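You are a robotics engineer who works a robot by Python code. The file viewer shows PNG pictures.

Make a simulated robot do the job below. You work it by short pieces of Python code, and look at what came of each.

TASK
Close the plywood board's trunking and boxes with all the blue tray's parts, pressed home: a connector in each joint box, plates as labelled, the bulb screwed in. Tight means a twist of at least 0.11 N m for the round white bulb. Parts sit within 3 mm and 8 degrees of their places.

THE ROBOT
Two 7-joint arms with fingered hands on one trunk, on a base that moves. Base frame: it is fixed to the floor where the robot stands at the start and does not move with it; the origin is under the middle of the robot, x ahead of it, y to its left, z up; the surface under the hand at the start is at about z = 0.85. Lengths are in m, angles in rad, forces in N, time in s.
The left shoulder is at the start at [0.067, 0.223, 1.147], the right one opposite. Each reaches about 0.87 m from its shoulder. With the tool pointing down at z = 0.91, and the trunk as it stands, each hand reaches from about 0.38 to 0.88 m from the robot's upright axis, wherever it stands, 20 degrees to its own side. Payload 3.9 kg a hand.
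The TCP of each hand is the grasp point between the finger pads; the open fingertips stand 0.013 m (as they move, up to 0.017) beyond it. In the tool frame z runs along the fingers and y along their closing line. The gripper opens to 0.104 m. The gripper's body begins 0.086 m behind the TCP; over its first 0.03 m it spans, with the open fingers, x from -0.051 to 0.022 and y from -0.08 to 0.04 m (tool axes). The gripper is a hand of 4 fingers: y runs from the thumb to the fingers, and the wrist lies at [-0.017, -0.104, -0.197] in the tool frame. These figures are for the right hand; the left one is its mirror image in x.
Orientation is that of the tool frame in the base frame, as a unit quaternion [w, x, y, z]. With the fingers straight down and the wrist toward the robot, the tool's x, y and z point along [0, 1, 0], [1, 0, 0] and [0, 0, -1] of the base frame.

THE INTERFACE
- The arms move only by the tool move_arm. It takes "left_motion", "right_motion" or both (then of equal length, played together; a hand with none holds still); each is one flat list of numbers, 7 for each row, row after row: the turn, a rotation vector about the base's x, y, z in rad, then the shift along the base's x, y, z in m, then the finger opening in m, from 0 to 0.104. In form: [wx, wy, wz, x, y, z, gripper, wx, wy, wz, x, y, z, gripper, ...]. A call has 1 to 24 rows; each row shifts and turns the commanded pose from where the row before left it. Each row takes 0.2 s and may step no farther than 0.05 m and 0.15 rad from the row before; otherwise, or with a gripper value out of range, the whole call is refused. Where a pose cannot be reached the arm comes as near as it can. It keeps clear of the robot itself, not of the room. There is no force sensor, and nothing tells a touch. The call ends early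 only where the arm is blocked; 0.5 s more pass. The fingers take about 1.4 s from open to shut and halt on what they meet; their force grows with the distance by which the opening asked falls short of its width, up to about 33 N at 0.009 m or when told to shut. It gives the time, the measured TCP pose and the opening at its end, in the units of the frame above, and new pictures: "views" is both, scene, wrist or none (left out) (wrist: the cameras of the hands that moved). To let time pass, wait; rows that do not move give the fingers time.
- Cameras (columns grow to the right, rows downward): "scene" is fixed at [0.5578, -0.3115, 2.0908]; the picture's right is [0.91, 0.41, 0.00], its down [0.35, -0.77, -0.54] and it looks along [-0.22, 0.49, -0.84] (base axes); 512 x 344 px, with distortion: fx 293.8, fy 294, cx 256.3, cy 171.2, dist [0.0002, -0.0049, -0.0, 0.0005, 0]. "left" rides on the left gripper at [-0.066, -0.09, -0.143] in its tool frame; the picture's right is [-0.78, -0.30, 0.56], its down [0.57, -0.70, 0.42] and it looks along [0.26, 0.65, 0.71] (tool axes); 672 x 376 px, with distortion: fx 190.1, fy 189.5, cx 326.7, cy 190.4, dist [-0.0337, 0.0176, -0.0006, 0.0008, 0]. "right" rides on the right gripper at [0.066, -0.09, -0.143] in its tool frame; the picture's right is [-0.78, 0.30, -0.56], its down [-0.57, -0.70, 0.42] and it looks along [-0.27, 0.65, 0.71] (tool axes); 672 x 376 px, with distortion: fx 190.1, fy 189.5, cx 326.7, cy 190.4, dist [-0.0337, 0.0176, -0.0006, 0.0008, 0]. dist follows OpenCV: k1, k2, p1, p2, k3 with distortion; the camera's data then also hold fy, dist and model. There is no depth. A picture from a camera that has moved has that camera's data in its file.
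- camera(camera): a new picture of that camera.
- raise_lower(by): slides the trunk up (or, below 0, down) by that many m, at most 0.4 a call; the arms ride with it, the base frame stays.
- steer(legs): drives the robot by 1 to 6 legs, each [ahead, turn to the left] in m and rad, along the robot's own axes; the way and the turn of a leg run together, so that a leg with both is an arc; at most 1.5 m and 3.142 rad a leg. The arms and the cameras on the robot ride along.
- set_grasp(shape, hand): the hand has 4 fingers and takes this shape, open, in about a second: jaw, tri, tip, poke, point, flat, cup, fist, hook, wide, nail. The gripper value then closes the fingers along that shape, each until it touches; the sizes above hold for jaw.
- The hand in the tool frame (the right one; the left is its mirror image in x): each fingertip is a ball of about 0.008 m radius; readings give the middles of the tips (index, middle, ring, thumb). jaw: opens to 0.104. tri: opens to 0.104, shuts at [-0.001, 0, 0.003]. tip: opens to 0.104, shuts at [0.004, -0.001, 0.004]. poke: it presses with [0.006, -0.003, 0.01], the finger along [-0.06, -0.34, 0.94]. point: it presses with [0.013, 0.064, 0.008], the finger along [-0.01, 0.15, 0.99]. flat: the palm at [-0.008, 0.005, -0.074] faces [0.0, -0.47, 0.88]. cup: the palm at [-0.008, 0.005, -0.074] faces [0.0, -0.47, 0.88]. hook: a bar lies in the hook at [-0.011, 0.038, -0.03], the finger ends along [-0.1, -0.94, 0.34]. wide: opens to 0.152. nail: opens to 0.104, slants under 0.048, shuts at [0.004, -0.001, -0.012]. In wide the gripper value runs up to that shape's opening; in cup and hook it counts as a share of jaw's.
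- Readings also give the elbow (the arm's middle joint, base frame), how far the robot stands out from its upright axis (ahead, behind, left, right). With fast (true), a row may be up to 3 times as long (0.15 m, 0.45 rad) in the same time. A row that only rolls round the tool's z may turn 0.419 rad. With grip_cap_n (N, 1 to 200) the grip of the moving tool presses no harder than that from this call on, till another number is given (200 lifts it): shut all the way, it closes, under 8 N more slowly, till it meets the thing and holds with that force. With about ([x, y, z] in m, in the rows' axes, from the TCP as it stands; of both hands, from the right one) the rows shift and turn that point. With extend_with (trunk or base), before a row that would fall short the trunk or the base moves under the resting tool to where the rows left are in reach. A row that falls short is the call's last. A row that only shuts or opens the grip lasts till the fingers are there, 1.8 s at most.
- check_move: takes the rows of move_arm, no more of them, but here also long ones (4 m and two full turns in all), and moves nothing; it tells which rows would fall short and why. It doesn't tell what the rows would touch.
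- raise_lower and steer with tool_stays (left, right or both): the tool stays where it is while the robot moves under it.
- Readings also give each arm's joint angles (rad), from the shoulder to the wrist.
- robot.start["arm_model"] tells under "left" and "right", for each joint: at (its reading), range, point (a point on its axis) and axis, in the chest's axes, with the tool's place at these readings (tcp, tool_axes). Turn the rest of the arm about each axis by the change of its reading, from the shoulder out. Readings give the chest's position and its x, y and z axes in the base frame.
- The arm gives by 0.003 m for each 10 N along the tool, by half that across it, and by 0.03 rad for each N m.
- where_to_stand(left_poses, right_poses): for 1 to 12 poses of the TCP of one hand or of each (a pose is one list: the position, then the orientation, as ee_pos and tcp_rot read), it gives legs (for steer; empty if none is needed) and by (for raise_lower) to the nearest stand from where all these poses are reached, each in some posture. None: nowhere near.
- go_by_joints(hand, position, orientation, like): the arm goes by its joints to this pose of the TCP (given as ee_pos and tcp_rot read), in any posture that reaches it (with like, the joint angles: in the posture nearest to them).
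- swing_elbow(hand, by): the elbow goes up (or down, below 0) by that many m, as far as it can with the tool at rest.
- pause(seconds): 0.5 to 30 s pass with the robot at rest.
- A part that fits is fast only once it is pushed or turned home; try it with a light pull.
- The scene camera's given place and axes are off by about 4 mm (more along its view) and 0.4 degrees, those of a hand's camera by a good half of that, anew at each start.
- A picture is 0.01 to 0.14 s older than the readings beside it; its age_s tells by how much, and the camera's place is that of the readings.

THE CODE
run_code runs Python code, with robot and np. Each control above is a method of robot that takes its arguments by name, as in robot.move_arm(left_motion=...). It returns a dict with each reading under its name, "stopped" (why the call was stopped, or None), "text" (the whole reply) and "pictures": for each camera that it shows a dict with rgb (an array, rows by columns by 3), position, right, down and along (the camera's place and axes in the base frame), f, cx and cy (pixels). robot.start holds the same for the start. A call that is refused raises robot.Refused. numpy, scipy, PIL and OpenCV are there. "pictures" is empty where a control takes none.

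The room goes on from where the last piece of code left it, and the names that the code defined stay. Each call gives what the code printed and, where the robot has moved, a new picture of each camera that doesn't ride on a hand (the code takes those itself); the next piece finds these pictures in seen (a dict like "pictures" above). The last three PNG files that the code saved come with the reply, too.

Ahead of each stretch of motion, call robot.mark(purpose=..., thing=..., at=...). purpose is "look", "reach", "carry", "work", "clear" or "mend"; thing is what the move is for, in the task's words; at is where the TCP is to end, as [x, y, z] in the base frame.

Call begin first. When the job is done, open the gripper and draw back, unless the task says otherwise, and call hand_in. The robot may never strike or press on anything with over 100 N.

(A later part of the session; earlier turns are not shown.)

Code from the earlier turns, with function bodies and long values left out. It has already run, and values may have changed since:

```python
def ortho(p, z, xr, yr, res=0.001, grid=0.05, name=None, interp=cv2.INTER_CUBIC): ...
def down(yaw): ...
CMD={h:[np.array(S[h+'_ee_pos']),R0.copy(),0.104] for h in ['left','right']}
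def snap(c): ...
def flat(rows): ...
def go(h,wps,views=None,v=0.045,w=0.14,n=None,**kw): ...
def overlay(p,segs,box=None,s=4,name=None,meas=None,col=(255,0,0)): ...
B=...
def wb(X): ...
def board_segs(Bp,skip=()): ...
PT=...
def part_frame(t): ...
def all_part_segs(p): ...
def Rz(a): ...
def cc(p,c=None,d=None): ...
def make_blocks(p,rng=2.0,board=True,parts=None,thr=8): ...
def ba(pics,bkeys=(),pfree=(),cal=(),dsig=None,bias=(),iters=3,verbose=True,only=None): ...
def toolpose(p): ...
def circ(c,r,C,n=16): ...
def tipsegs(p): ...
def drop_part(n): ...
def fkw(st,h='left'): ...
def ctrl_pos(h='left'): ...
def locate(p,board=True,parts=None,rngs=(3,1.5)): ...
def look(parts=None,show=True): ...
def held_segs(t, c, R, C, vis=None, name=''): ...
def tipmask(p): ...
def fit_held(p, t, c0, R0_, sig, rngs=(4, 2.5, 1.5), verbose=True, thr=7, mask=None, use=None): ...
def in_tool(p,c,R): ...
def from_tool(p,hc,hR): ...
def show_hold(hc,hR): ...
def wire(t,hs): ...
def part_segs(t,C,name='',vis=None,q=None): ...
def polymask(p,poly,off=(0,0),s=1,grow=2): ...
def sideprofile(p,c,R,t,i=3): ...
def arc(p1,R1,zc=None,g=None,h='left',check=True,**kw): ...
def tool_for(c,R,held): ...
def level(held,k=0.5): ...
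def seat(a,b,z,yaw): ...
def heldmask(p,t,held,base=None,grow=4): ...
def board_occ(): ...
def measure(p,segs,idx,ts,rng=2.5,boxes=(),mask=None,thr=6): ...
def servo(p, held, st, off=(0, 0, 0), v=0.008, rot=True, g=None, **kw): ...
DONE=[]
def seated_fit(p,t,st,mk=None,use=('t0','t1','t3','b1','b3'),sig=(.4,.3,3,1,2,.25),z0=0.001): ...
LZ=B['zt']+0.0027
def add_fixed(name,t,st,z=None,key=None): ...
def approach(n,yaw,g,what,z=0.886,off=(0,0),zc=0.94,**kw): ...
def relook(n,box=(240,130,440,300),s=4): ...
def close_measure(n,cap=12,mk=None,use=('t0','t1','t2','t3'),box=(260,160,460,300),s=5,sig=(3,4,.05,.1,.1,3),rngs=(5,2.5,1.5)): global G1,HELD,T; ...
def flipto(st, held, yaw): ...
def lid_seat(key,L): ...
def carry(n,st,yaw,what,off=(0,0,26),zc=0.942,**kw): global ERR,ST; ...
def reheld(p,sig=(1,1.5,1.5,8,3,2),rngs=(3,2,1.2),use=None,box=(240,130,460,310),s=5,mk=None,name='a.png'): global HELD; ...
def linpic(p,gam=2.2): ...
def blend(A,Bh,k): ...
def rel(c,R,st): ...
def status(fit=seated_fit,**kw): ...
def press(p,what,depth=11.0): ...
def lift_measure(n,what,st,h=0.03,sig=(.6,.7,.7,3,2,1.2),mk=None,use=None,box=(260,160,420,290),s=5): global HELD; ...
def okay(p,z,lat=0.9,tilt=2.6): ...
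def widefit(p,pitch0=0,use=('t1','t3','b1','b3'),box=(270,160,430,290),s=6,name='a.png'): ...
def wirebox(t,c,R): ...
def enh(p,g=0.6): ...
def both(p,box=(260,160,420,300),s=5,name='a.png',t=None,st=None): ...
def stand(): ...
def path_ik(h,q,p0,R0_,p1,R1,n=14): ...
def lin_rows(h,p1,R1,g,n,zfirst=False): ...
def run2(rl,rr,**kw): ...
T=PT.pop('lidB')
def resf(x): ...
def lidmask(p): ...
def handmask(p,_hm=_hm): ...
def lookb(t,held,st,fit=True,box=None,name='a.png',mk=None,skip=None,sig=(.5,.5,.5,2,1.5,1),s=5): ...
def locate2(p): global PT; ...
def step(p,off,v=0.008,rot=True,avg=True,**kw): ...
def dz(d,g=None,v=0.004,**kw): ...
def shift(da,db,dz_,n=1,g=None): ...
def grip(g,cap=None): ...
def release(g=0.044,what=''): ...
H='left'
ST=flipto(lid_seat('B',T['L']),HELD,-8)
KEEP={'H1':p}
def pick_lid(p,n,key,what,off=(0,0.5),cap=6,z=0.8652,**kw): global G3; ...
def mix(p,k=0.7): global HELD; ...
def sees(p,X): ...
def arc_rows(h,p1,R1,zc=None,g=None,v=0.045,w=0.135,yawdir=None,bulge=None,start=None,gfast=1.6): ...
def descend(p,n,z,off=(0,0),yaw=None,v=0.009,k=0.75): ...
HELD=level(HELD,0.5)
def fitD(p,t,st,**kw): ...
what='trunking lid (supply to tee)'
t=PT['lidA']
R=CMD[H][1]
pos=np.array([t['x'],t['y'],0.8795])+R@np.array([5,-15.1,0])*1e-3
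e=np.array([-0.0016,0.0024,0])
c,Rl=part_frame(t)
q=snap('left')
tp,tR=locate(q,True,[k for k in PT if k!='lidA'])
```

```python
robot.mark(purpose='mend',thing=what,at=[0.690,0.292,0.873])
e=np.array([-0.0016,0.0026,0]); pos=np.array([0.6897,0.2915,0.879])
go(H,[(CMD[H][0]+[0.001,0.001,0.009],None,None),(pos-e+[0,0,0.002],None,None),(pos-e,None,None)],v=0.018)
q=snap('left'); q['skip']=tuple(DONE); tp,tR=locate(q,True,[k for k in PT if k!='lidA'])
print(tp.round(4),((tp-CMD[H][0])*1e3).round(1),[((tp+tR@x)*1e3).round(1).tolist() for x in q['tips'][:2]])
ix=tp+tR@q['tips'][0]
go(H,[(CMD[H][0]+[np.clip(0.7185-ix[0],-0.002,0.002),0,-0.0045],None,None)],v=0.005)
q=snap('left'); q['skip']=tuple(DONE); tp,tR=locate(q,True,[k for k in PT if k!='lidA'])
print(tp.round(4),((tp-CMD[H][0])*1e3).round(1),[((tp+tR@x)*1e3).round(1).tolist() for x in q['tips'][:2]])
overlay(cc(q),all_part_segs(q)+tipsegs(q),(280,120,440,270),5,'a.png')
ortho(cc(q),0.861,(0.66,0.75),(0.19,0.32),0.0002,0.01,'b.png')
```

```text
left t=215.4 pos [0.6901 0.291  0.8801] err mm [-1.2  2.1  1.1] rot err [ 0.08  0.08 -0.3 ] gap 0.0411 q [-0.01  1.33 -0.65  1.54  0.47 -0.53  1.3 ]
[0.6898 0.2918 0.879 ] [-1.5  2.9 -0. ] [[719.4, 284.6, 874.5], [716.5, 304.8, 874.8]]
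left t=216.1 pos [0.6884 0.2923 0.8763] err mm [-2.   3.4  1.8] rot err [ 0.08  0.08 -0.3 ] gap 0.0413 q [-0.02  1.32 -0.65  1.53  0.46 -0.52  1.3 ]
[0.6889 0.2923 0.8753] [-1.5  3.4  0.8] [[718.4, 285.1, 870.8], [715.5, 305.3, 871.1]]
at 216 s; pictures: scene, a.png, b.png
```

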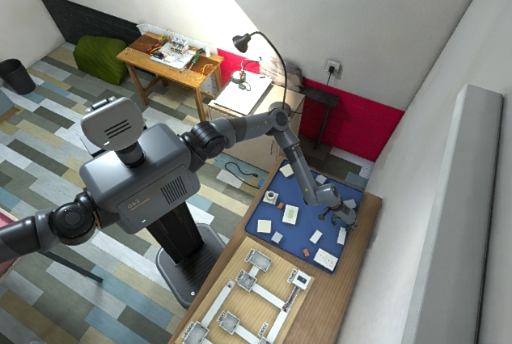

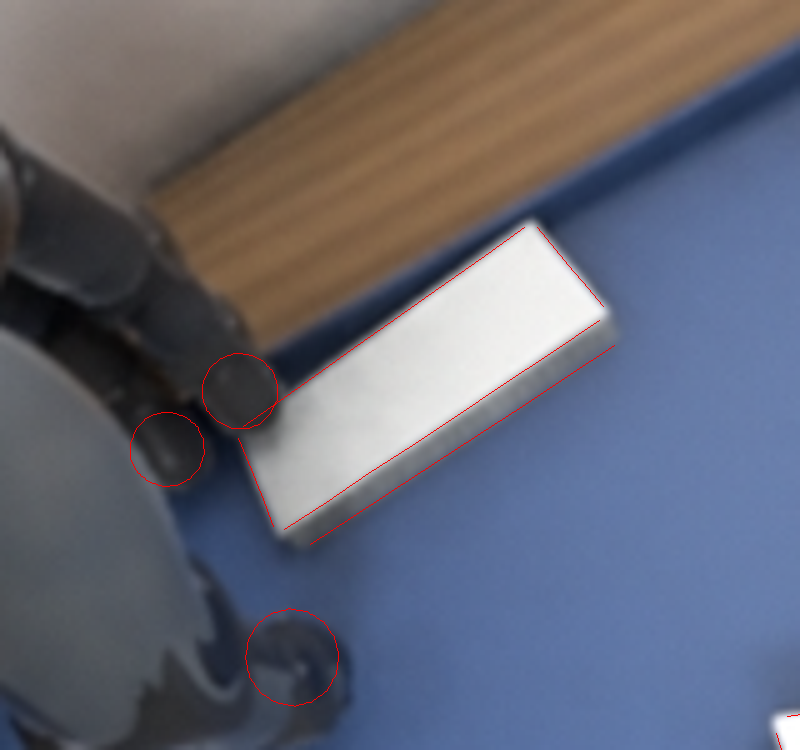

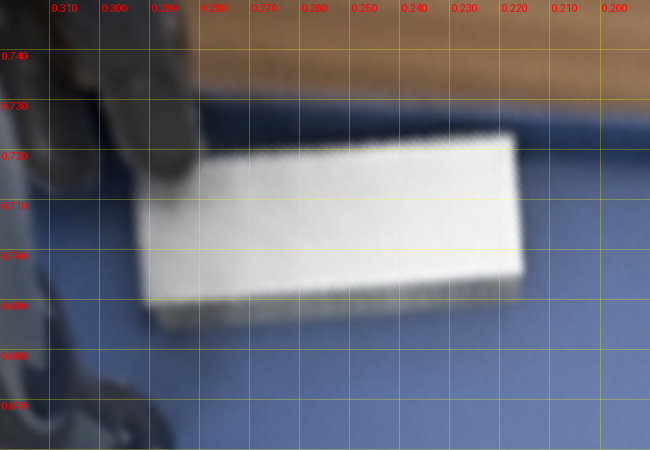

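```python
robot.mark(purpose='work',thing=what,at=[0.658,0.292,0.873])
shift(0.3,0,-2.6)
q=snap('left'); q['skip']=tuple(DONE); tp,tR=locate(q,True,[k for k in PT if k!='lidA'])
print(tp.round(4),((tp-CMD[H][0])*1e3).round(1),[((tp+tR@x)*1e3).round(1).tolist() for x in q['tips'][:2]])
if tp[2]<0.8745:
    go(H,[(CMD[H][0]+[-0.033,0.0,0.0],None,None)],v=0.008)
    q=snap('left'); q['skip']=tuple(DONE); tp,tR=locate(q,True,[k for k in PT if k!='lidA'])
    print(tp.round(4),((tp-CMD[H][0])*1e3).round(1),[((tp+tR@x)*1e3).round(1).tolist() for x in q['tips'][:2]])
overlay(cc(q),all_part_segs(q)+tipsegs(q),(280,120,440,270),5,'a.png')
ortho(cc(q),0.861,(0.64,0.75),(0.19,0.32),0.0002,0.01,'b.png')
```

```text
left t=216.6 pos [0.6887 0.2922 0.8758] err mm [-2.   3.3  3.9] rot err [-0.15 -0.33 -0.22] gap 0.0411 q [-0.02  1.31 -0.65  1.52  0.46 -0.52  1.3 ]
[0.6892 0.2921 0.875 ] [-1.5  3.2  3.1] [[718.8, 284.9, 870.7], [715.9, 305.1, 871.0]]
at 217 s; pictures: scene, a.png, b.png
```

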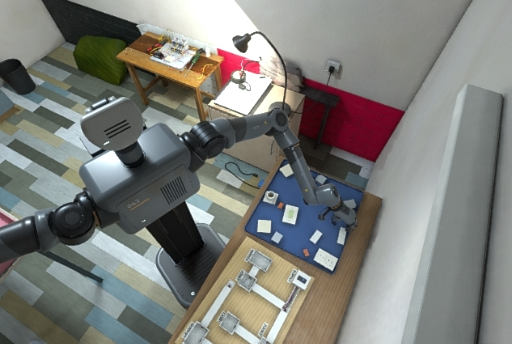

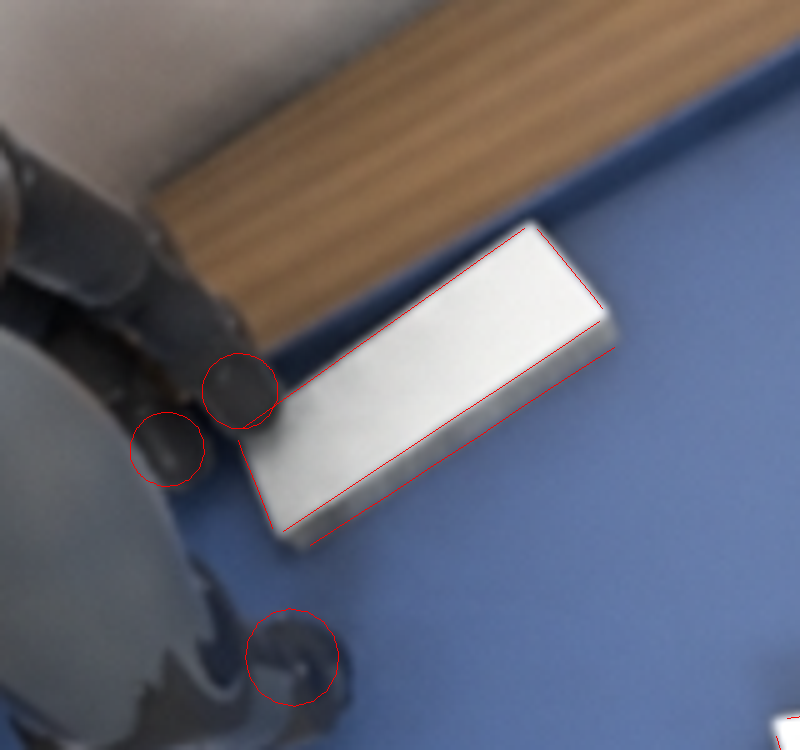

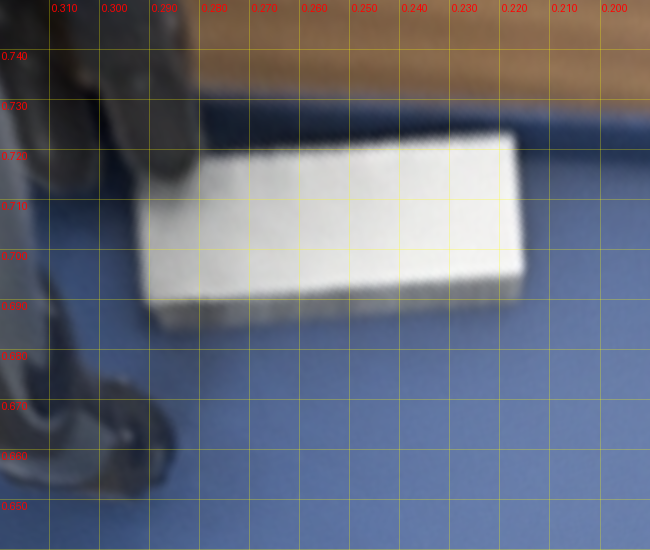

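```python
go(H,[(CMD[H][0]+[0.0,0.0,0.0021],None,None),(CMD[H][0]+[-0.012,0.0,0.0019],None,None)],v=0.004)
q=snap('left'); q['skip']=tuple(DONE); tp,tR=locate(q,True,[k for k in PT if k!='lidA'])
print(tp.round(4),((tp-CMD[H][0])*1e3).round(1),[((tp+tR@x)*1e3).round(1).tolist() for x in q['tips'][:2]])
overlay(cc(q),all_part_segs(q)+tipsegs(q),(280,120,440,270),5,'a.png')
ortho(cc(q),0.861,(0.64,0.75),(0.19,0.32),0.0002,0.01,'b.png')
```

```text
left t=217.9 pos [0.677  0.2917 0.8742] err mm [-1.7  2.8  0.4] rot err [-0.07 -0.25 -0.22] gap 0.0422 q [-0.07  1.32 -0.62  1.57  0.41 -0.53  1.34]
[0.6778 0.2919 0.8745] [-1.   3.1  0.7] [[707.3, 284.7, 870.2], [704.4, 304.9, 870.5]]
at 218 s; pictures: scene, a.png, b.png
```

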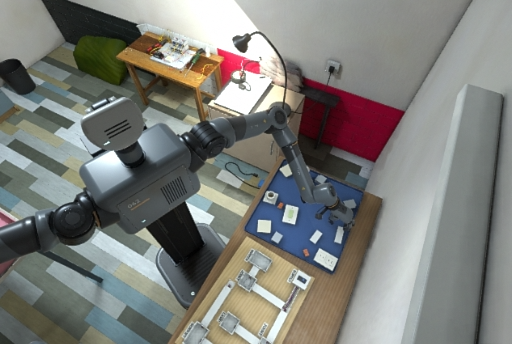

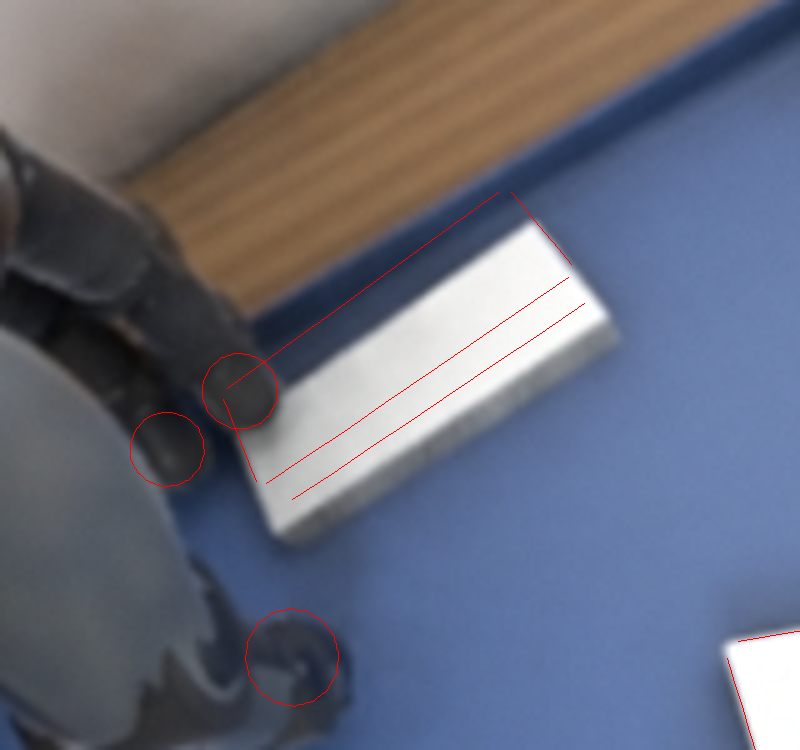

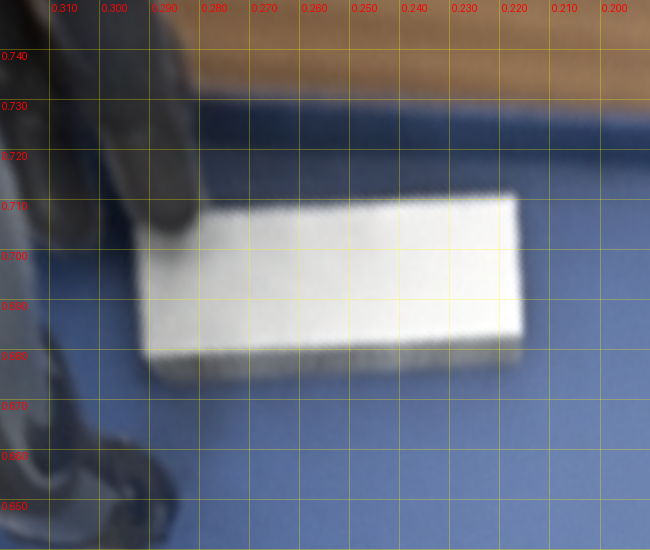

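```python
go(H,[(CMD[H][0]+[-0.020,0.0,0.0],None,None)],v=0.007)
PT['lidA'].update(x=0.6752,y=0.2545,yaw=93.2)
t=PT['lidA']; R=down(t['yaw']-90); pos=np.array([t['x'],t['y'],0.882])+R@np.array([-0.8,0.5,0])*1e-3
robot.mark(purpose='reach',thing=what,at=[float(pos[0]),float(pos[1]),0.866])
e=np.array([-0.0016,0.0026,0])
go(H,[(CMD[H][0]+[0.002,0,0.007],None,None),(pos-e+[0,0,0.001],R,None),(pos-e,R,None)],v=0.02)
p=relook('lidA',box=(270,150,410,280),s=6); tp,tR=toolpose(p); c,R=part_frame(PT['lidA']); print(tp.round(4),'lid in tool',(tR.T@(c-tp)*1e3).round(1))
```

```text
left t=219.0 pos [0.6575 0.2917 0.8747] err mm [-1.2  2.8  0.9] rot err [-0.16 -0.17 -0.22] gap 0.0413 q [-0.16  1.34 -0.57  1.63  0.35 -0.54  1.4 ]
left t=220.5 pos [0.6764 0.2528 0.8824] err mm [-0.9  1.7  0.4] rot err [-0.   0.  -0.2] gap 0.0411 q [-0.03  1.3  -0.62  1.64  0.4  -0.63  1.34]
lidA moved 0.9 1.0 -0.1 pts 18 tool vs cmd [-1.8  2.9 -0.1] tips [[-9.0, 28.1, 3.7], [11.3, 27.4, 4.2], [-0.4, -28.8, 1.3]]
[0.6755 0.254  0.8819] lid in tool [ 1.4  0.7 21. ]
at 220 s; pictures: scene, a.png
```

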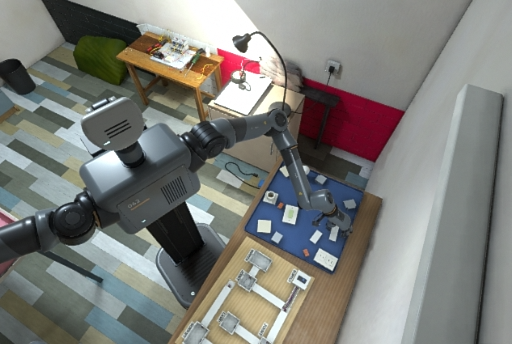

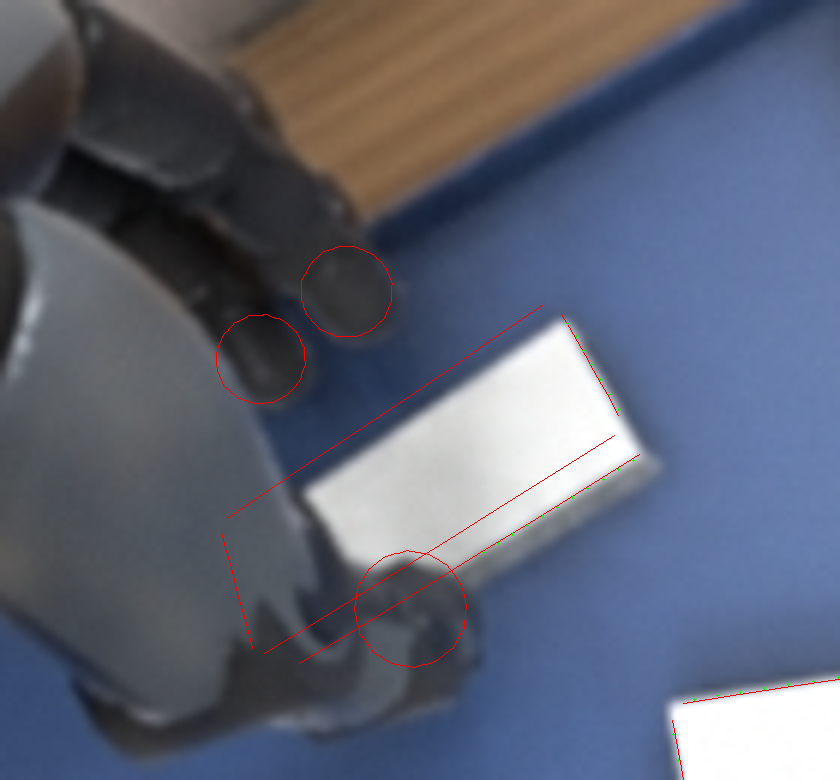

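```python
PT['lidA']['x']-=0.006
def refit(p,n,box=(270,150,410,280),s=6,rngs=(3,1.5)):
    for rng in rngs:
        make_blocks(p,rng); ba([p],(),('x','y','yaw'),only=[n],verbose=False)
    b=[b for b in p['blocks'] if b['o']==n]; tp,tR=toolpose(p); c,R=part_frame(PT[n])
    print(n,{k:round(float(PT[n][k]),4) for k in('x','y','yaw')},'pts',len(b[0]['idx']) if b else 0,'in tool',(tR.T@(c-tp)*1e3).round(1))
    overlay(cc(p),all_part_segs(p)+tipsegs(p),box,s,'a.png',p['meas'])
refit(p,'lidA')
```

```text
lidA {'x': 0.6714, 'y': 0.2553, 'yaw': 93.0427} pts 40 in tool [ 1.4 -4.  21.1]
at 220 s; pictures: a.png
```

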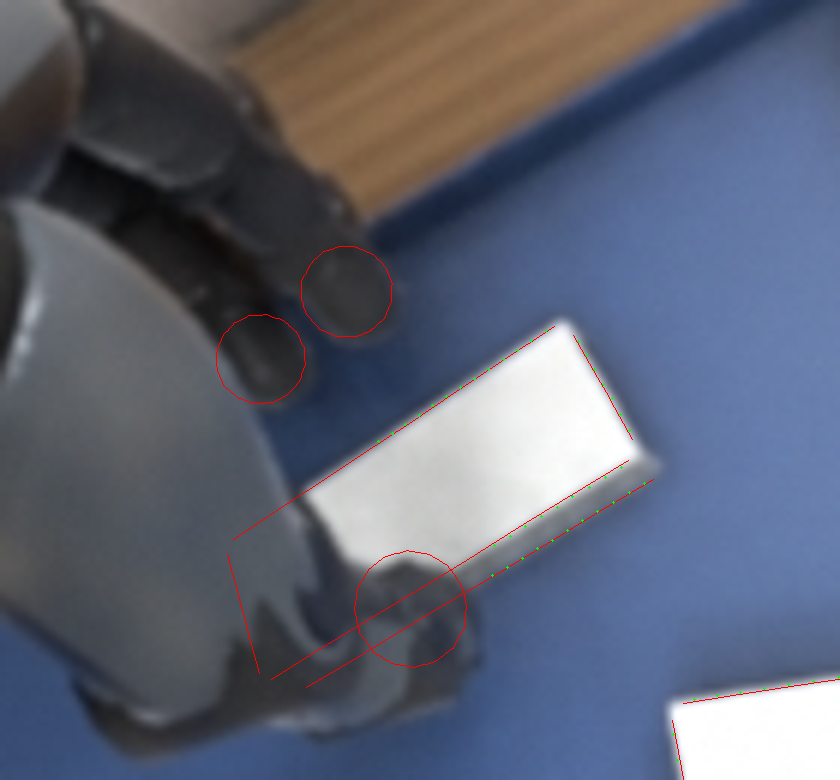

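```python
print(pick_lid(p,'lidA','A',what,off=(-0.8,0.5)))
```

```text
left t=221.2 pos [0.673  0.2542 0.8669] err mm [-0.6  2.4  1.5] rot err [-0.16 -0.   -0.2 ] gap 0.0411 q [-0.03  1.27 -0.65  1.6   0.36 -0.61  1.36]
at [0.673  0.2546 0.8666]
left t=222.6 pos [0.6735 0.2547 0.8668] err mm [-0.1  2.9  1.4] rot err [-0.08 -0.08 -0.2 ] gap 0.0246 q [-0.03  1.27 -0.65  1.6   0.36 -0.61  1.36]
gap 0.0247 tool z 0.8663 vs cmd [-1.1  2.7  0.9] tips [[-7.7, 18.3, 4.1], [11.4, 17.5, 4.3], [0.0, -22.3, 2.1]]
held dx [-0.22  1.7  -0.   -0.   -0.    1.76] sd [0.18 0.24 0.05 0.1  0.1  0.43] {'t1': (18, -0.04), 't2': (15, 0.05), 't3': (12, -0.0)}
in tool [ 0.55 -2.79  5.4 ] rot [-0.02  0.16  1.71]
left t=224.2 pos [0.6714 0.2551 0.8964] err mm [-2.2  3.3  1. ] rot err [-0.    0.   -0.12] gap 0.0232 q [-0.06  1.35 -0.61  1.69  0.41 -0.64  1.37]
held dx [-0.1   0.17 -0.16 -0.04  0.37 -0.6 ] sd [0.23 0.36 0.58 0.96 1.05 0.54] {'t1': (18, 0.05), 'b1': (20, -0.09), 't2': (15, 0.04), 't3': (12, -0.01)}
in tool [ 0.44 -2.96  5.56] rot [-0.39  0.12  1.11]
gap 0.0232
True
at 224 s; pictures: scene, a.png, b.png
```

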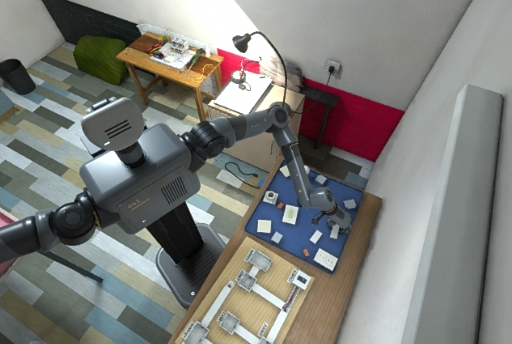

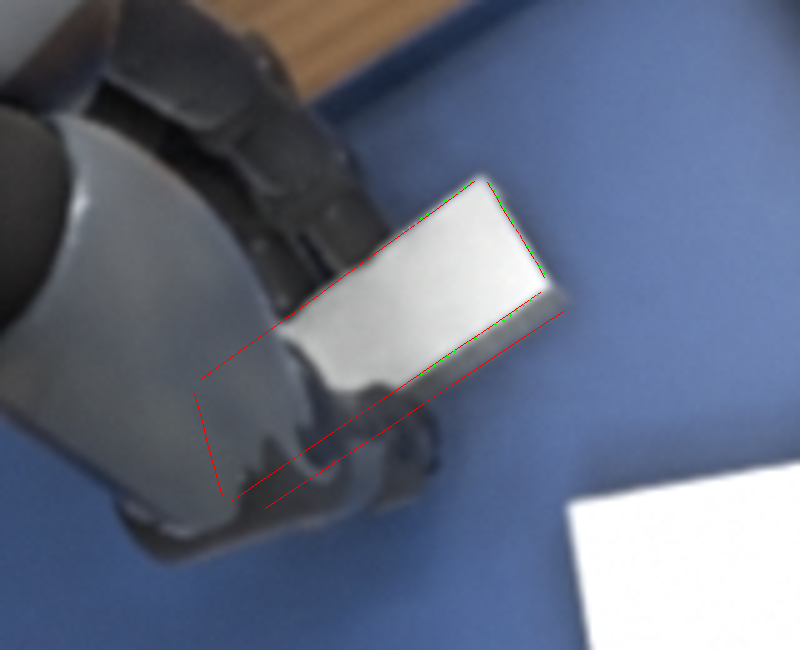

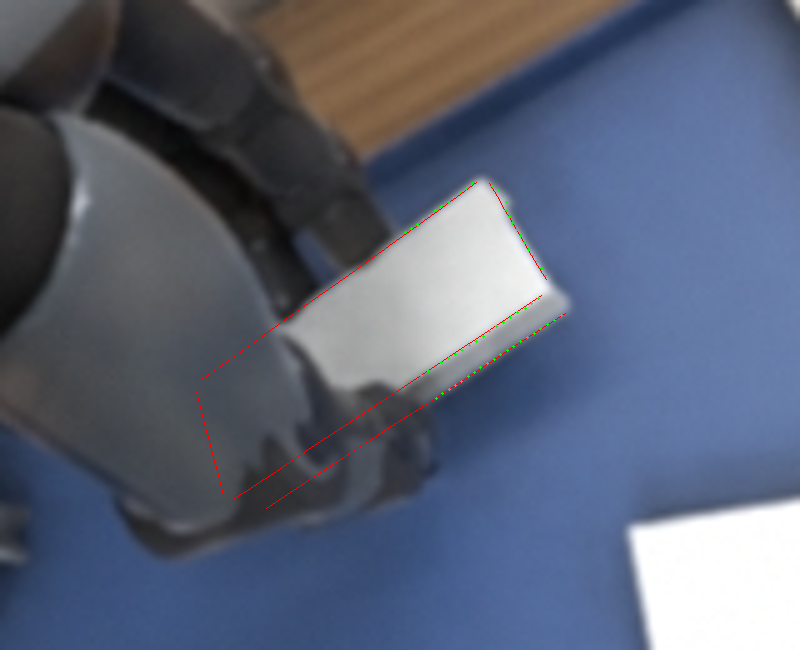

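```python
st=flipto(lid_seat('A',T['L']),HELD,-8)
tp,tR=tool_for(st[0]+Rz(B['yaw'])@np.array([1.5,-7,26])*1e-3,st[1],HELD)
rows=arc_rows('left',tp,tR,0.955); X=CMD[H][0]+np.cumsum(rows[:,3:6],0); print(np.array([wb(x)*1e3 for x in X]).round(0))
carry('lidA',st,None,what,off=(1.5,-7,26),zc=0.955)
p=lookb(T,HELD,ST,box=(260,160,420,310),s=5,sig=(.6,.8,.8,3,2,1.5))
overlay(cc(p),board_segs(B,tuple(DONE))+tipsegs(p)+p['hsegs'],(220,130,460,350),4,'b.png'); KEEP['A4']=p
```

```text
[[162. 459. 917.]
 [160. 440. 948.]
 [157. 403. 955.]
 [154. 365. 955.]
 [151. 326. 955.]
 [148. 288. 955.]
 [145. 250. 955.]
 [142. 211. 955.]
 [139. 173. 955.]
 [136. 136. 948.]
 [135. 127. 922.]
 [135. 127. 909.]]
left t=227.0 pos [ 0.6    -0.0688  0.9088] err mm [-1.3  4.4 -0.2] rot err [ 0.1  -0.02 -0.11] gap 0.0232 q [ 0.42  0.82 -0.95  1.79  0.17 -1.2   1.4 ]
tool vs cmd [-1.3  3.7 -0.1] [ 0.28 -0.18  0.15] n [53, 78, 35, 122] d [ 0.01 -0.03 -0.    0.1  -2.19  1.51] gap 0.0232
pred [-0.28 -3.49 26.37] [ 0.31 -0.14  0.15]
held dx [ 0.75  0.13  0.16  0.04 -1.73  1.27] sd [0.21 0.4  0.65 0.98 1.1  0.57] {'t1': (17, -0.04), 'b1': (19, 0.01), 't2': (15, -0.13), 't3': (13, -0.04)}
seen [-0.41 -2.74 26.53] [ 2.04 -0.1   1.42]
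at 227 s; pictures: scene, a.png, b.png
```

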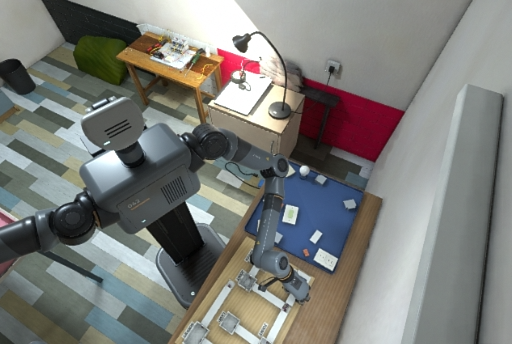

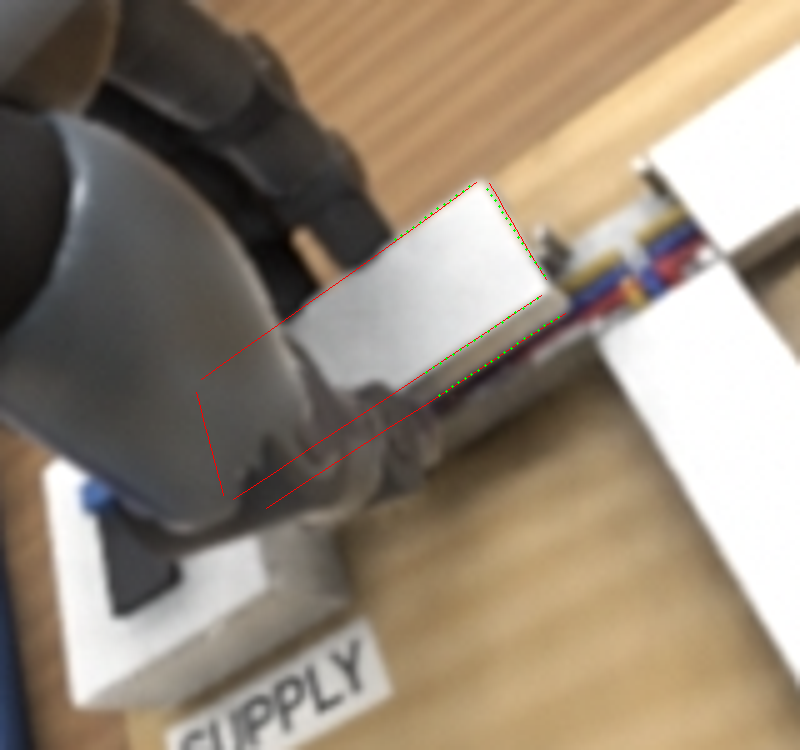

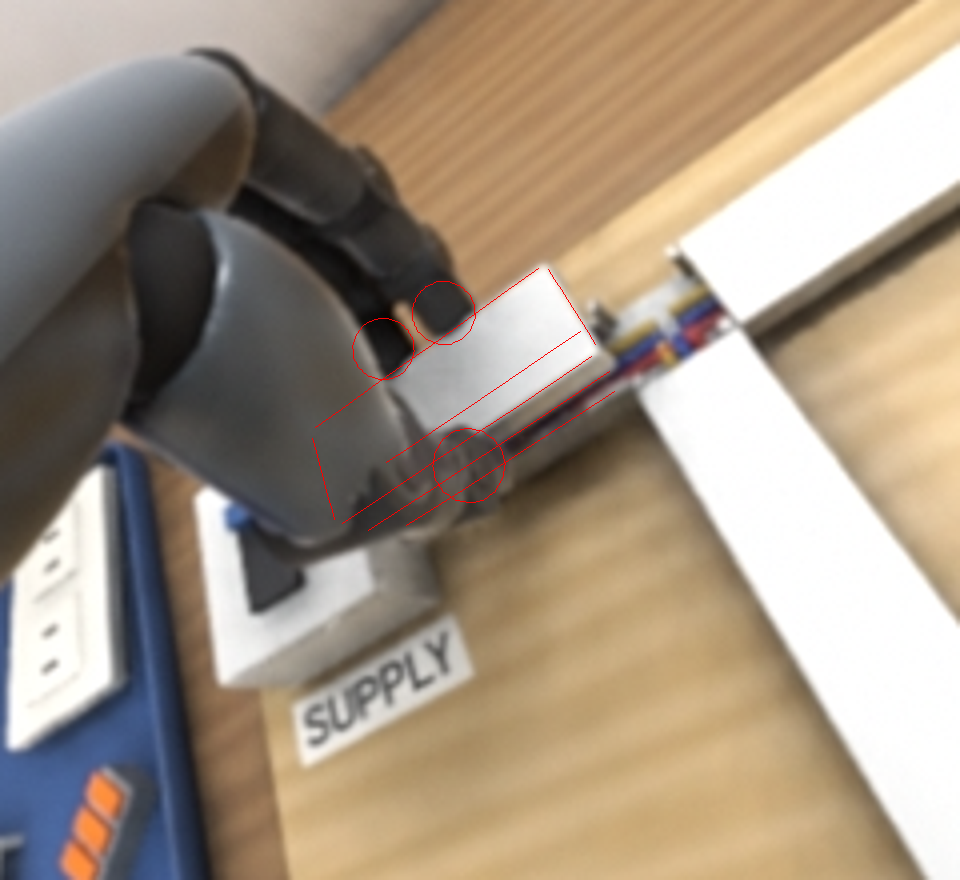

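```python
mix(p,0.7)
step(p,(0,-1.0,12.8),avg=False)
p=lookb(T,HELD,ST,box=(260,160,420,310),s=5,sig=(.6,.8,.8,3,2,1.5))
```

```text
left t=228.0 pos [ 0.6006 -0.0673  0.8955] err mm [-1.3  3.9  0.1] rot err [ 0.13 -0.23  0.13] gap 0.0232 q [ 0.41  0.83 -0.97  1.76  0.16 -1.13  1.41]
tool vs cmd [-0.3  3.2 -0.6] [ 0.11 -0.29  0.26] n [48, 75, 31, 122] d [-0.01 -0.02 -0.    0.3  -1.64 -0.37] gap 0.0232
pred [ 1.03 -1.43 12.27] [-0.16 -0.14  0.11]
held dx [ 0.28 -0.32 -0.28 -0.63 -1.95  0.94] sd [0.2  0.4  0.65 1.   1.08 0.54] {'t1': (18, 0.07), 'b1': (19, -0.3), 't2': (15, -0.04), 't3': (13, -0.13)}
seen [ 1.35 -1.15 11.99] [ 1.79 -0.76  1.05]
at 228 s; pictures: scene, a.png
```

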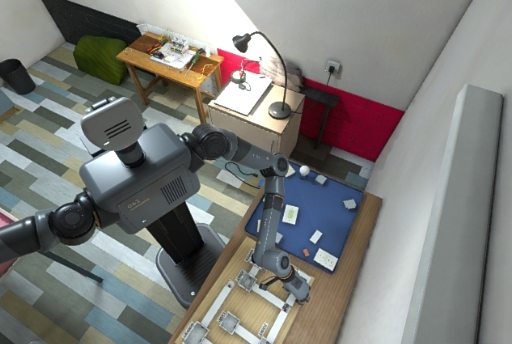

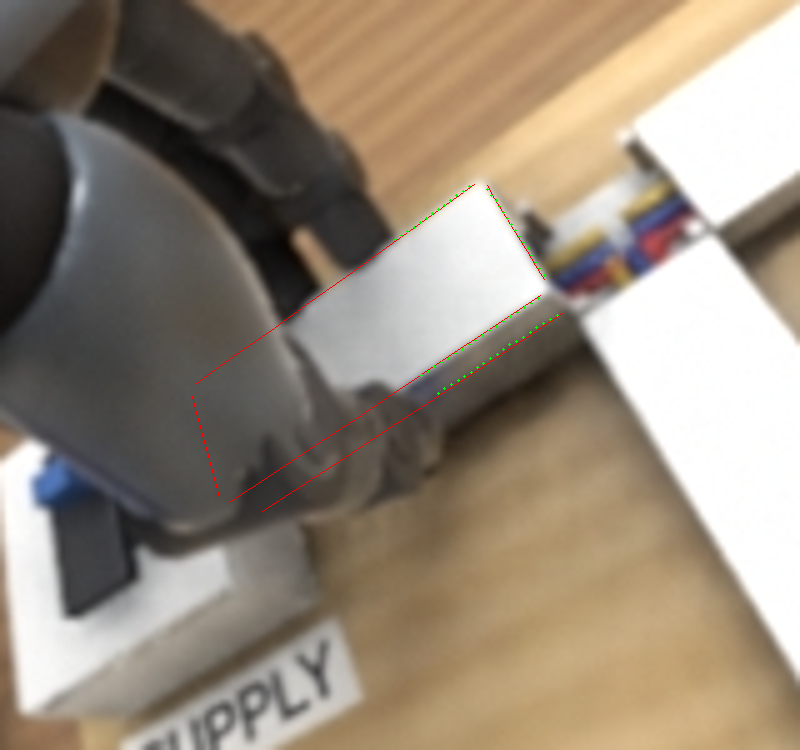

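```python
mix(p,0.3)
step(p,(0,0.2,11.0),avg=False,rot=False)
p=lookb(T,HELD,ST,box=(260,160,420,310),s=5,sig=(.6,.8,.8,2,1,1))
d_,a_=rel(*p['seen'],ST); d0,_=rel(*from_tool(p,*HELD),ST); m_=(d_+d0)/2
if abs(m_[0])<0.6 and m_[1]>-0.6:
    go(H,[(CMD[H][0]+Rz(B['yaw'])@np.array([-m_[0]*0.8,-m_[1]*0.7+0.1,-(d0[2]-2.6)])*1e-3,None,None)],v=0.004)
    p=lookb(T,HELD,ST,box=(260,160,420,310),s=5,sig=(.6,.8,1.5,3,2,1.5))
print(np.round(p['tips']*1e3,1).tolist())
```

```text
left t=228.4 pos [ 0.5993 -0.0663  0.8942] err mm [-1.7  3.2  0. ] rot err [0.07 0.02 0.12] gap 0.0232 q [ 0.4   0.83 -0.97  1.76  0.16 -1.13  1.42]
tool vs cmd [-1.1  2.5 -0.4] [ 0.14 -0.15  0.3 ] n [49, 75, 31, 122] d [-0.04 -0.07 -0.06 -0.49 -0.34  1.48] gap 0.0232
pred [-0.68 -0.51 11.21] [ 0.44 -0.18  0.43]
held dx [ 0.11 -0.12 -0.23  0.16 -0.76  0.31] sd [0.19 0.39 0.65 0.92 0.77 0.44] {'t1': (18, 0.0), 'b1': (19, -0.19), 't2': (15, 0.04), 't3': (13, -0.06)}
seen [-0.56 -0.4  10.98] [ 1.2  -0.02  0.74]
[[-7.8, 16.2, 4.7], [11.4, 17.5, 4.3], [30.1, -3.8, -63.8], [0.1, -23.0, 3.8]]
at 228 s; pictures: scene, a.png
```

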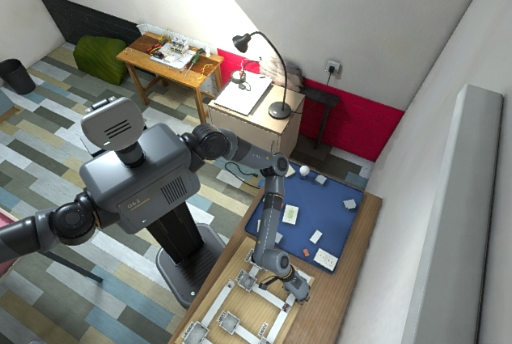

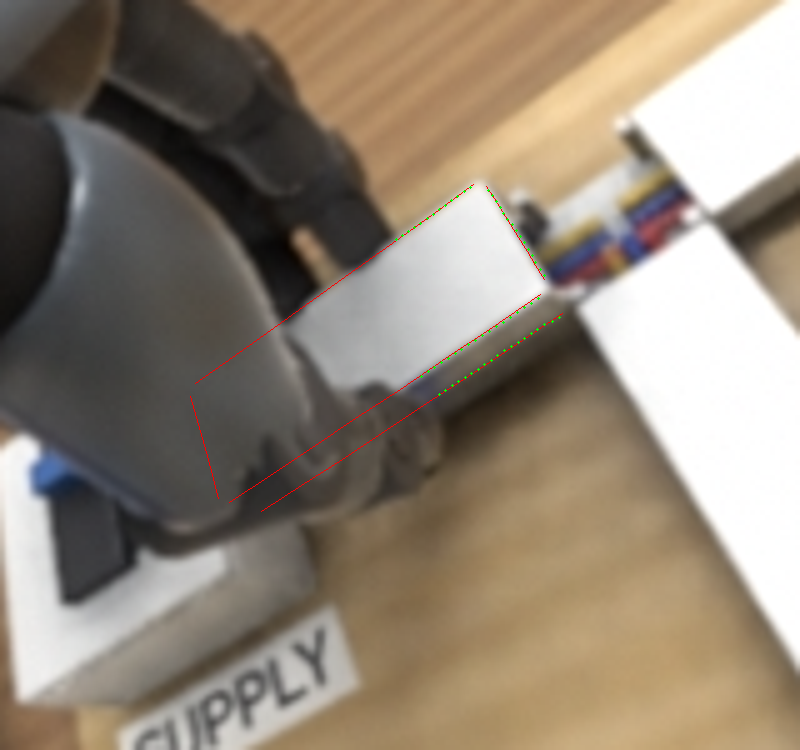

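```python
Rb=Rz(B['yaw']); R_=Rz(-0.5)@CMD[H][1]
go(H,[(CMD[H][0]+Rb@np.array([0.6,0.9,-0.6])*1e-3,R_,None),(CMD[H][0]+Rb@np.array([0.6,0.7,-8.5])*1e-3,R_,None)],v=0.002)
p=lookb(T,HELD,ST,box=(260,160,420,310),s=5,sig=(.6,.8,1.5,3,2,1.5))
print(np.round(p['tips']*1e3,1).tolist())
```

```text
left t=229.7 pos [ 0.6005 -0.0658  0.887 ] err mm [-1.2  3.1  1.3] rot err [0.07 0.02 0.21] gap 0.0232 q [ 0.4   0.83 -0.97  1.74  0.15 -1.1   1.41]
tool vs cmd [-0.7  2.8  0.3] [ 0.1  -0.18  0.31] n [43, 73, 28, 122] d [-0.03 -0.07 -0.04  0.26 -1.55  1.3 ] gap 0.0232
pred [0.26 0.47 3.47] [ 0.4  -0.22 -0.06]
held dx [-0.51  0.2   0.63  1.29 -0.5   0.61] sd [0.21 0.52 0.92 1.01 1.09 0.56] {'t1': (18, -0.14), 'b1': (16, 0.3), 't2': (15, 0.06), 't3': (12, 0.12)}
seen [ 0.05 -0.04  4.1 ] [0.9  1.07 0.56]
[[-8.0, 18.2, 3.7], [11.4, 17.5, 4.3], [30.1, -3.8, -63.8], [0.1, -23.0, 3.8]]
at 230 s; pictures: scene, a.png
```

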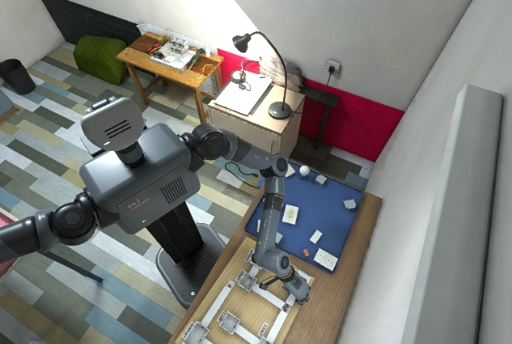

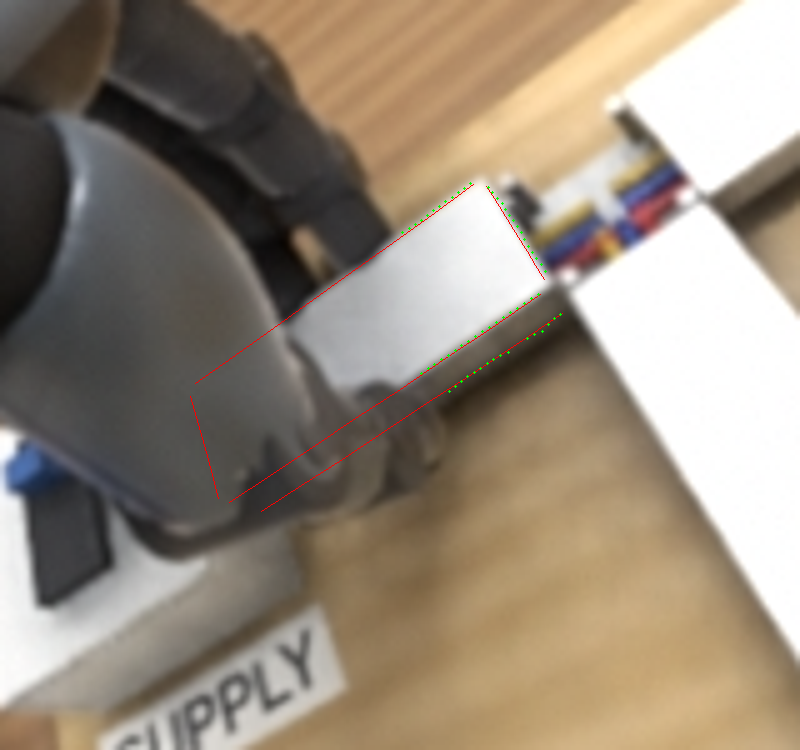

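```python
robot.mark(purpose='work',thing=what,at=[float(x) for x in tool_for(*ST,HELD)[0]])
d=11.5
shift(0,-0.3,-1.0); dz(-1.7-d,v=0.003,grip_cap_n=16)
p,r_=status(z0=0.0005)
overlay(cc(p),p['hsegs'],(260,160,420,310),5,'b.png',p['hmeas'])
if r_[0][2]<0.6:
    dz(d+1.8); p,r_=status(z0=0.0005)
overlay(cc(p),p['hsegs'],(260,160,420,310),5,'a.png',p['hmeas'])
```

```text
left t=230.0 pos [ 0.6001 -0.0662  0.8846] err mm [-1.6  3.  -0.1] rot err [-0.01 -0.05  0.21] gap 0.0232 q [ 0.4   0.82 -0.98  1.74  0.15 -1.1   1.41]
left t=231.2 pos [ 0.6007 -0.0669  0.8805] err mm [-1.   2.3  9. ] rot err [-0.13 -0.45  0.14] gap 0.0216 q [ 0.4   0.81 -0.98  1.71  0.13 -1.08  1.42]
tool vs cmd [-0.3  1.6  8.9] [-0.09 -0.69  0.26] n [41, 71, 25, 122] d [-0.03 -0.05 -0.01 -0.03 -1.14  0.18] gap 0.0216
pred [ 0.92 -0.96 -2.23] [ 0.29 -0.74 -0.1 ]
seatfit [ 0.01 -0.    0.91] [ 1.08  0.34 -0.03]
at 231 s; pictures: scene, b.png, a.png
```

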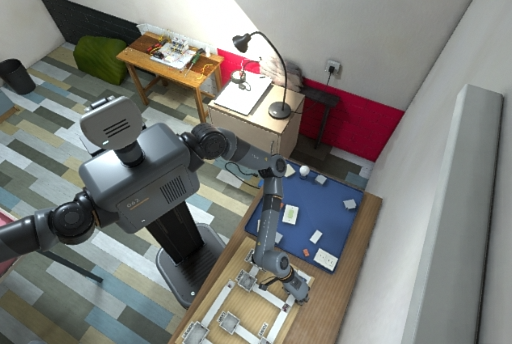

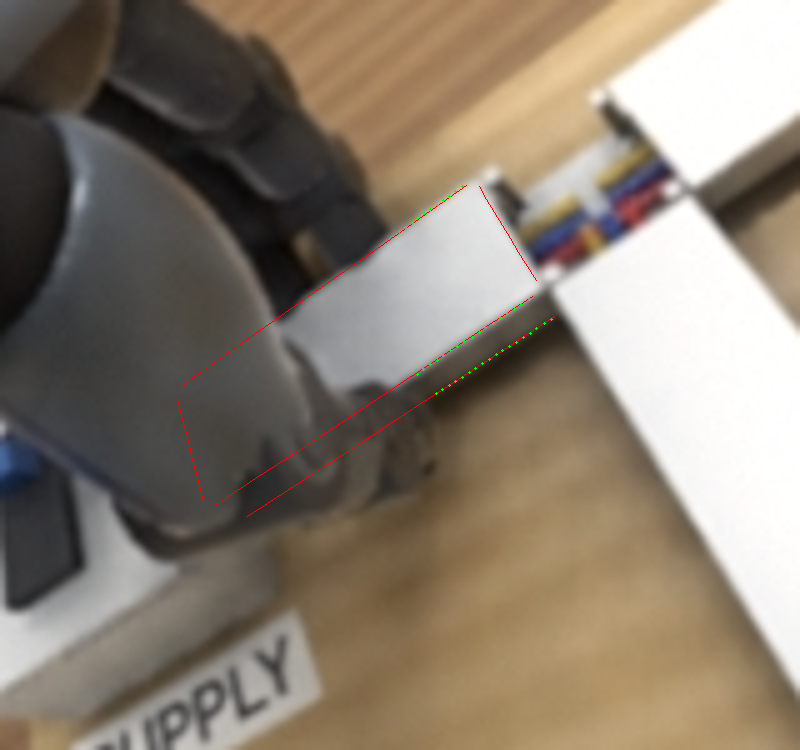

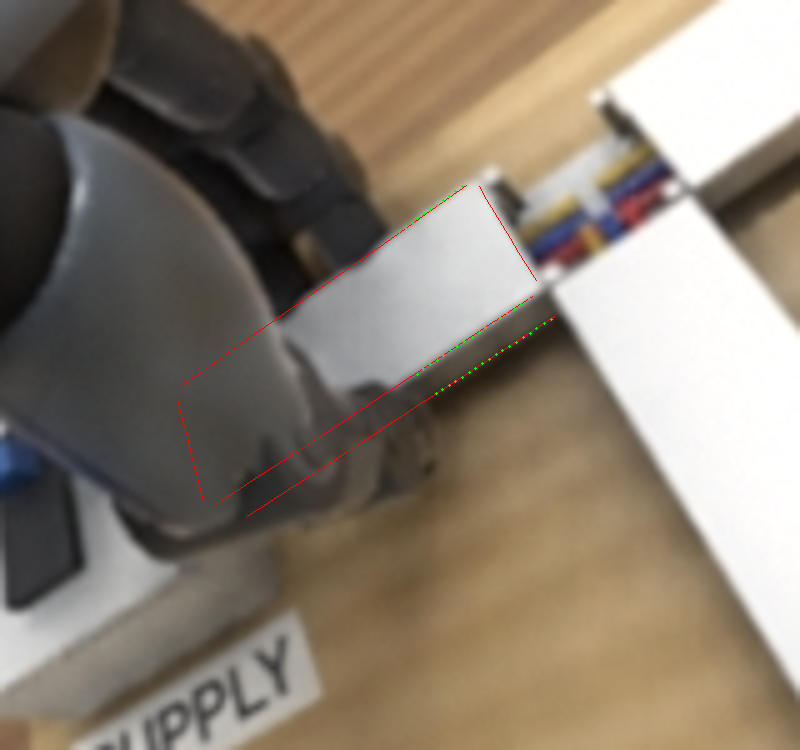

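```python
dz(d+2.4); p,r_=status(z0=0.0005)
overlay(cc(p),p['hsegs'],(260,160,420,310),5,'a.png',p['hmeas'])
```

```text
left t=232.5 pos [ 0.5995 -0.0669  0.8838] err mm [-2.2  2.3 -1.6] rot err [0.07 0.02 0.21] gap 0.0206 q [ 0.39  0.82 -0.97  1.74  0.14 -1.1   1.41]
tool vs cmd [-0.9  2.1 -1.9] [ 0.14 -0.13  0.29] n [43, 73, 27, 122] d [-0.03 -0.04 -0.03  0.62 -2.05  0.66] gap 0.0206
pred [ 0.18 -0.54  0.91] [ 0.44 -0.16 -0.08]
seatfit [ 0.02 -0.    0.61] [ 0.78  0.33 -0.01]
at 232 s; pictures: scene, a.png
```

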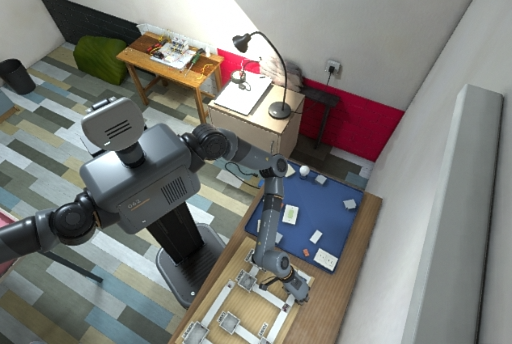

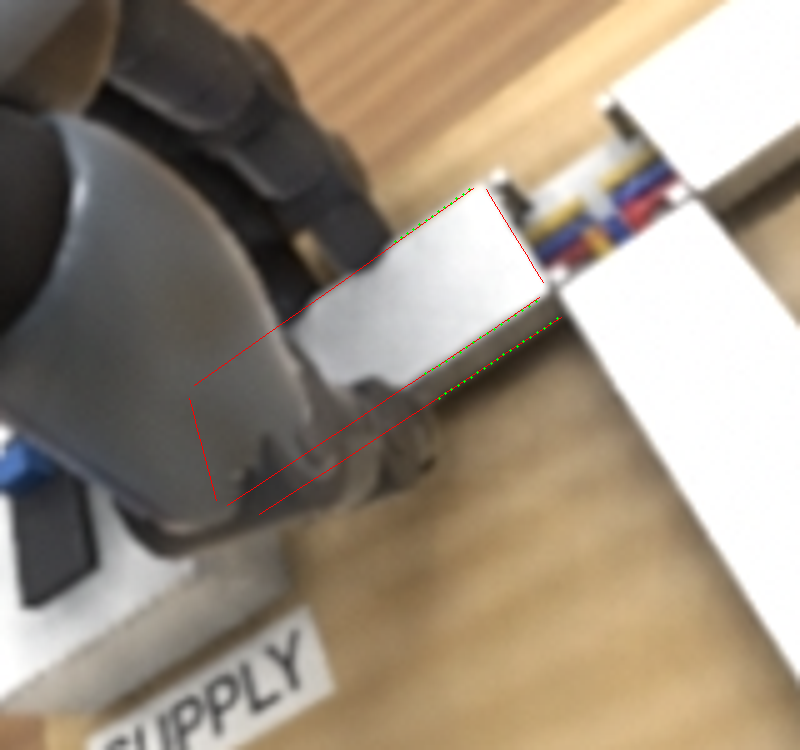

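```python
add_fixed('lidA',T,ST,LZ,'A')
release(0.042,what)
what='trunking lid (joint box to elbow)'
def approach(n,yaw,g,what,z=0.884,off=(0,0),zc=0.94,box=(260,150,420,290),s=5,**kw):
    t=PT[n]; R=down(yaw); p=np.array([t['x'],t['y'],z])+R@np.array([off[0],off[1],0])*1e-3
    robot.mark(purpose='reach',thing=what,at=[float(p[0]),float(p[1]),0.867])
    arc(p+[0.0017,-0.0026,0.0],R,zc,g,**kw)
    return relook(n,box,s)
t=PT['lidF']; rows=arc_rows('left',[t['x'],t['y'],0.884],down(t['yaw']-90),0.955); X=CMD[H][0]+np.cumsum(rows[:,3:6],0); print(np.array([wb(x)*1e3 for x in X]).round(0)[:5])
p=approach('lidF',PT['lidF']['yaw']-90,0.042,what,off=(-0.8,0.5),zc=0.955); KEEP['F1']=p
st=lid_seat('F',0.058)
for z in (0.906,0.87):
    rows=arc_rows('left',[st[0][0],st[0][1],z],down(-8),0.945); print(robot.check_move(left_motion=flat(rows))['text'].split('\n')[0])
```

```text
left t=233.9 pos [ 0.6002 -0.0679  0.8871] err mm [-1.5  1.3  1.7] rot err [0.07 0.02 0.21] gap 0.0424 q [ 0.39  0.82 -0.97  1.74  0.14 -1.1   1.4 ]
[[135. 131. 906.]
 [133. 146. 940.]
 [128. 180. 953.]
 [124. 218. 955.]
 [119. 256. 955.]]
left t=236.6 pos [0.6047 0.2015 0.8846] err mm [-1.8  1.1  0.6] rot err [-0.14  0.18  0.02] gap 0.0422 q [-0.17  1.41 -0.65  1.85  0.22 -0.48  1.36]
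lidF moved -0.0 -0.0 0.2 pts 31 tool vs cmd [-2.   2.3  0.2] tips [[-9.2, 28.6, 3.7], [10.2, 29.2, 4.2], [0.0, -30.5, 3.3]]
every row is in reach
every row is in reach
at 237 s; pictures: scene, a.png
```

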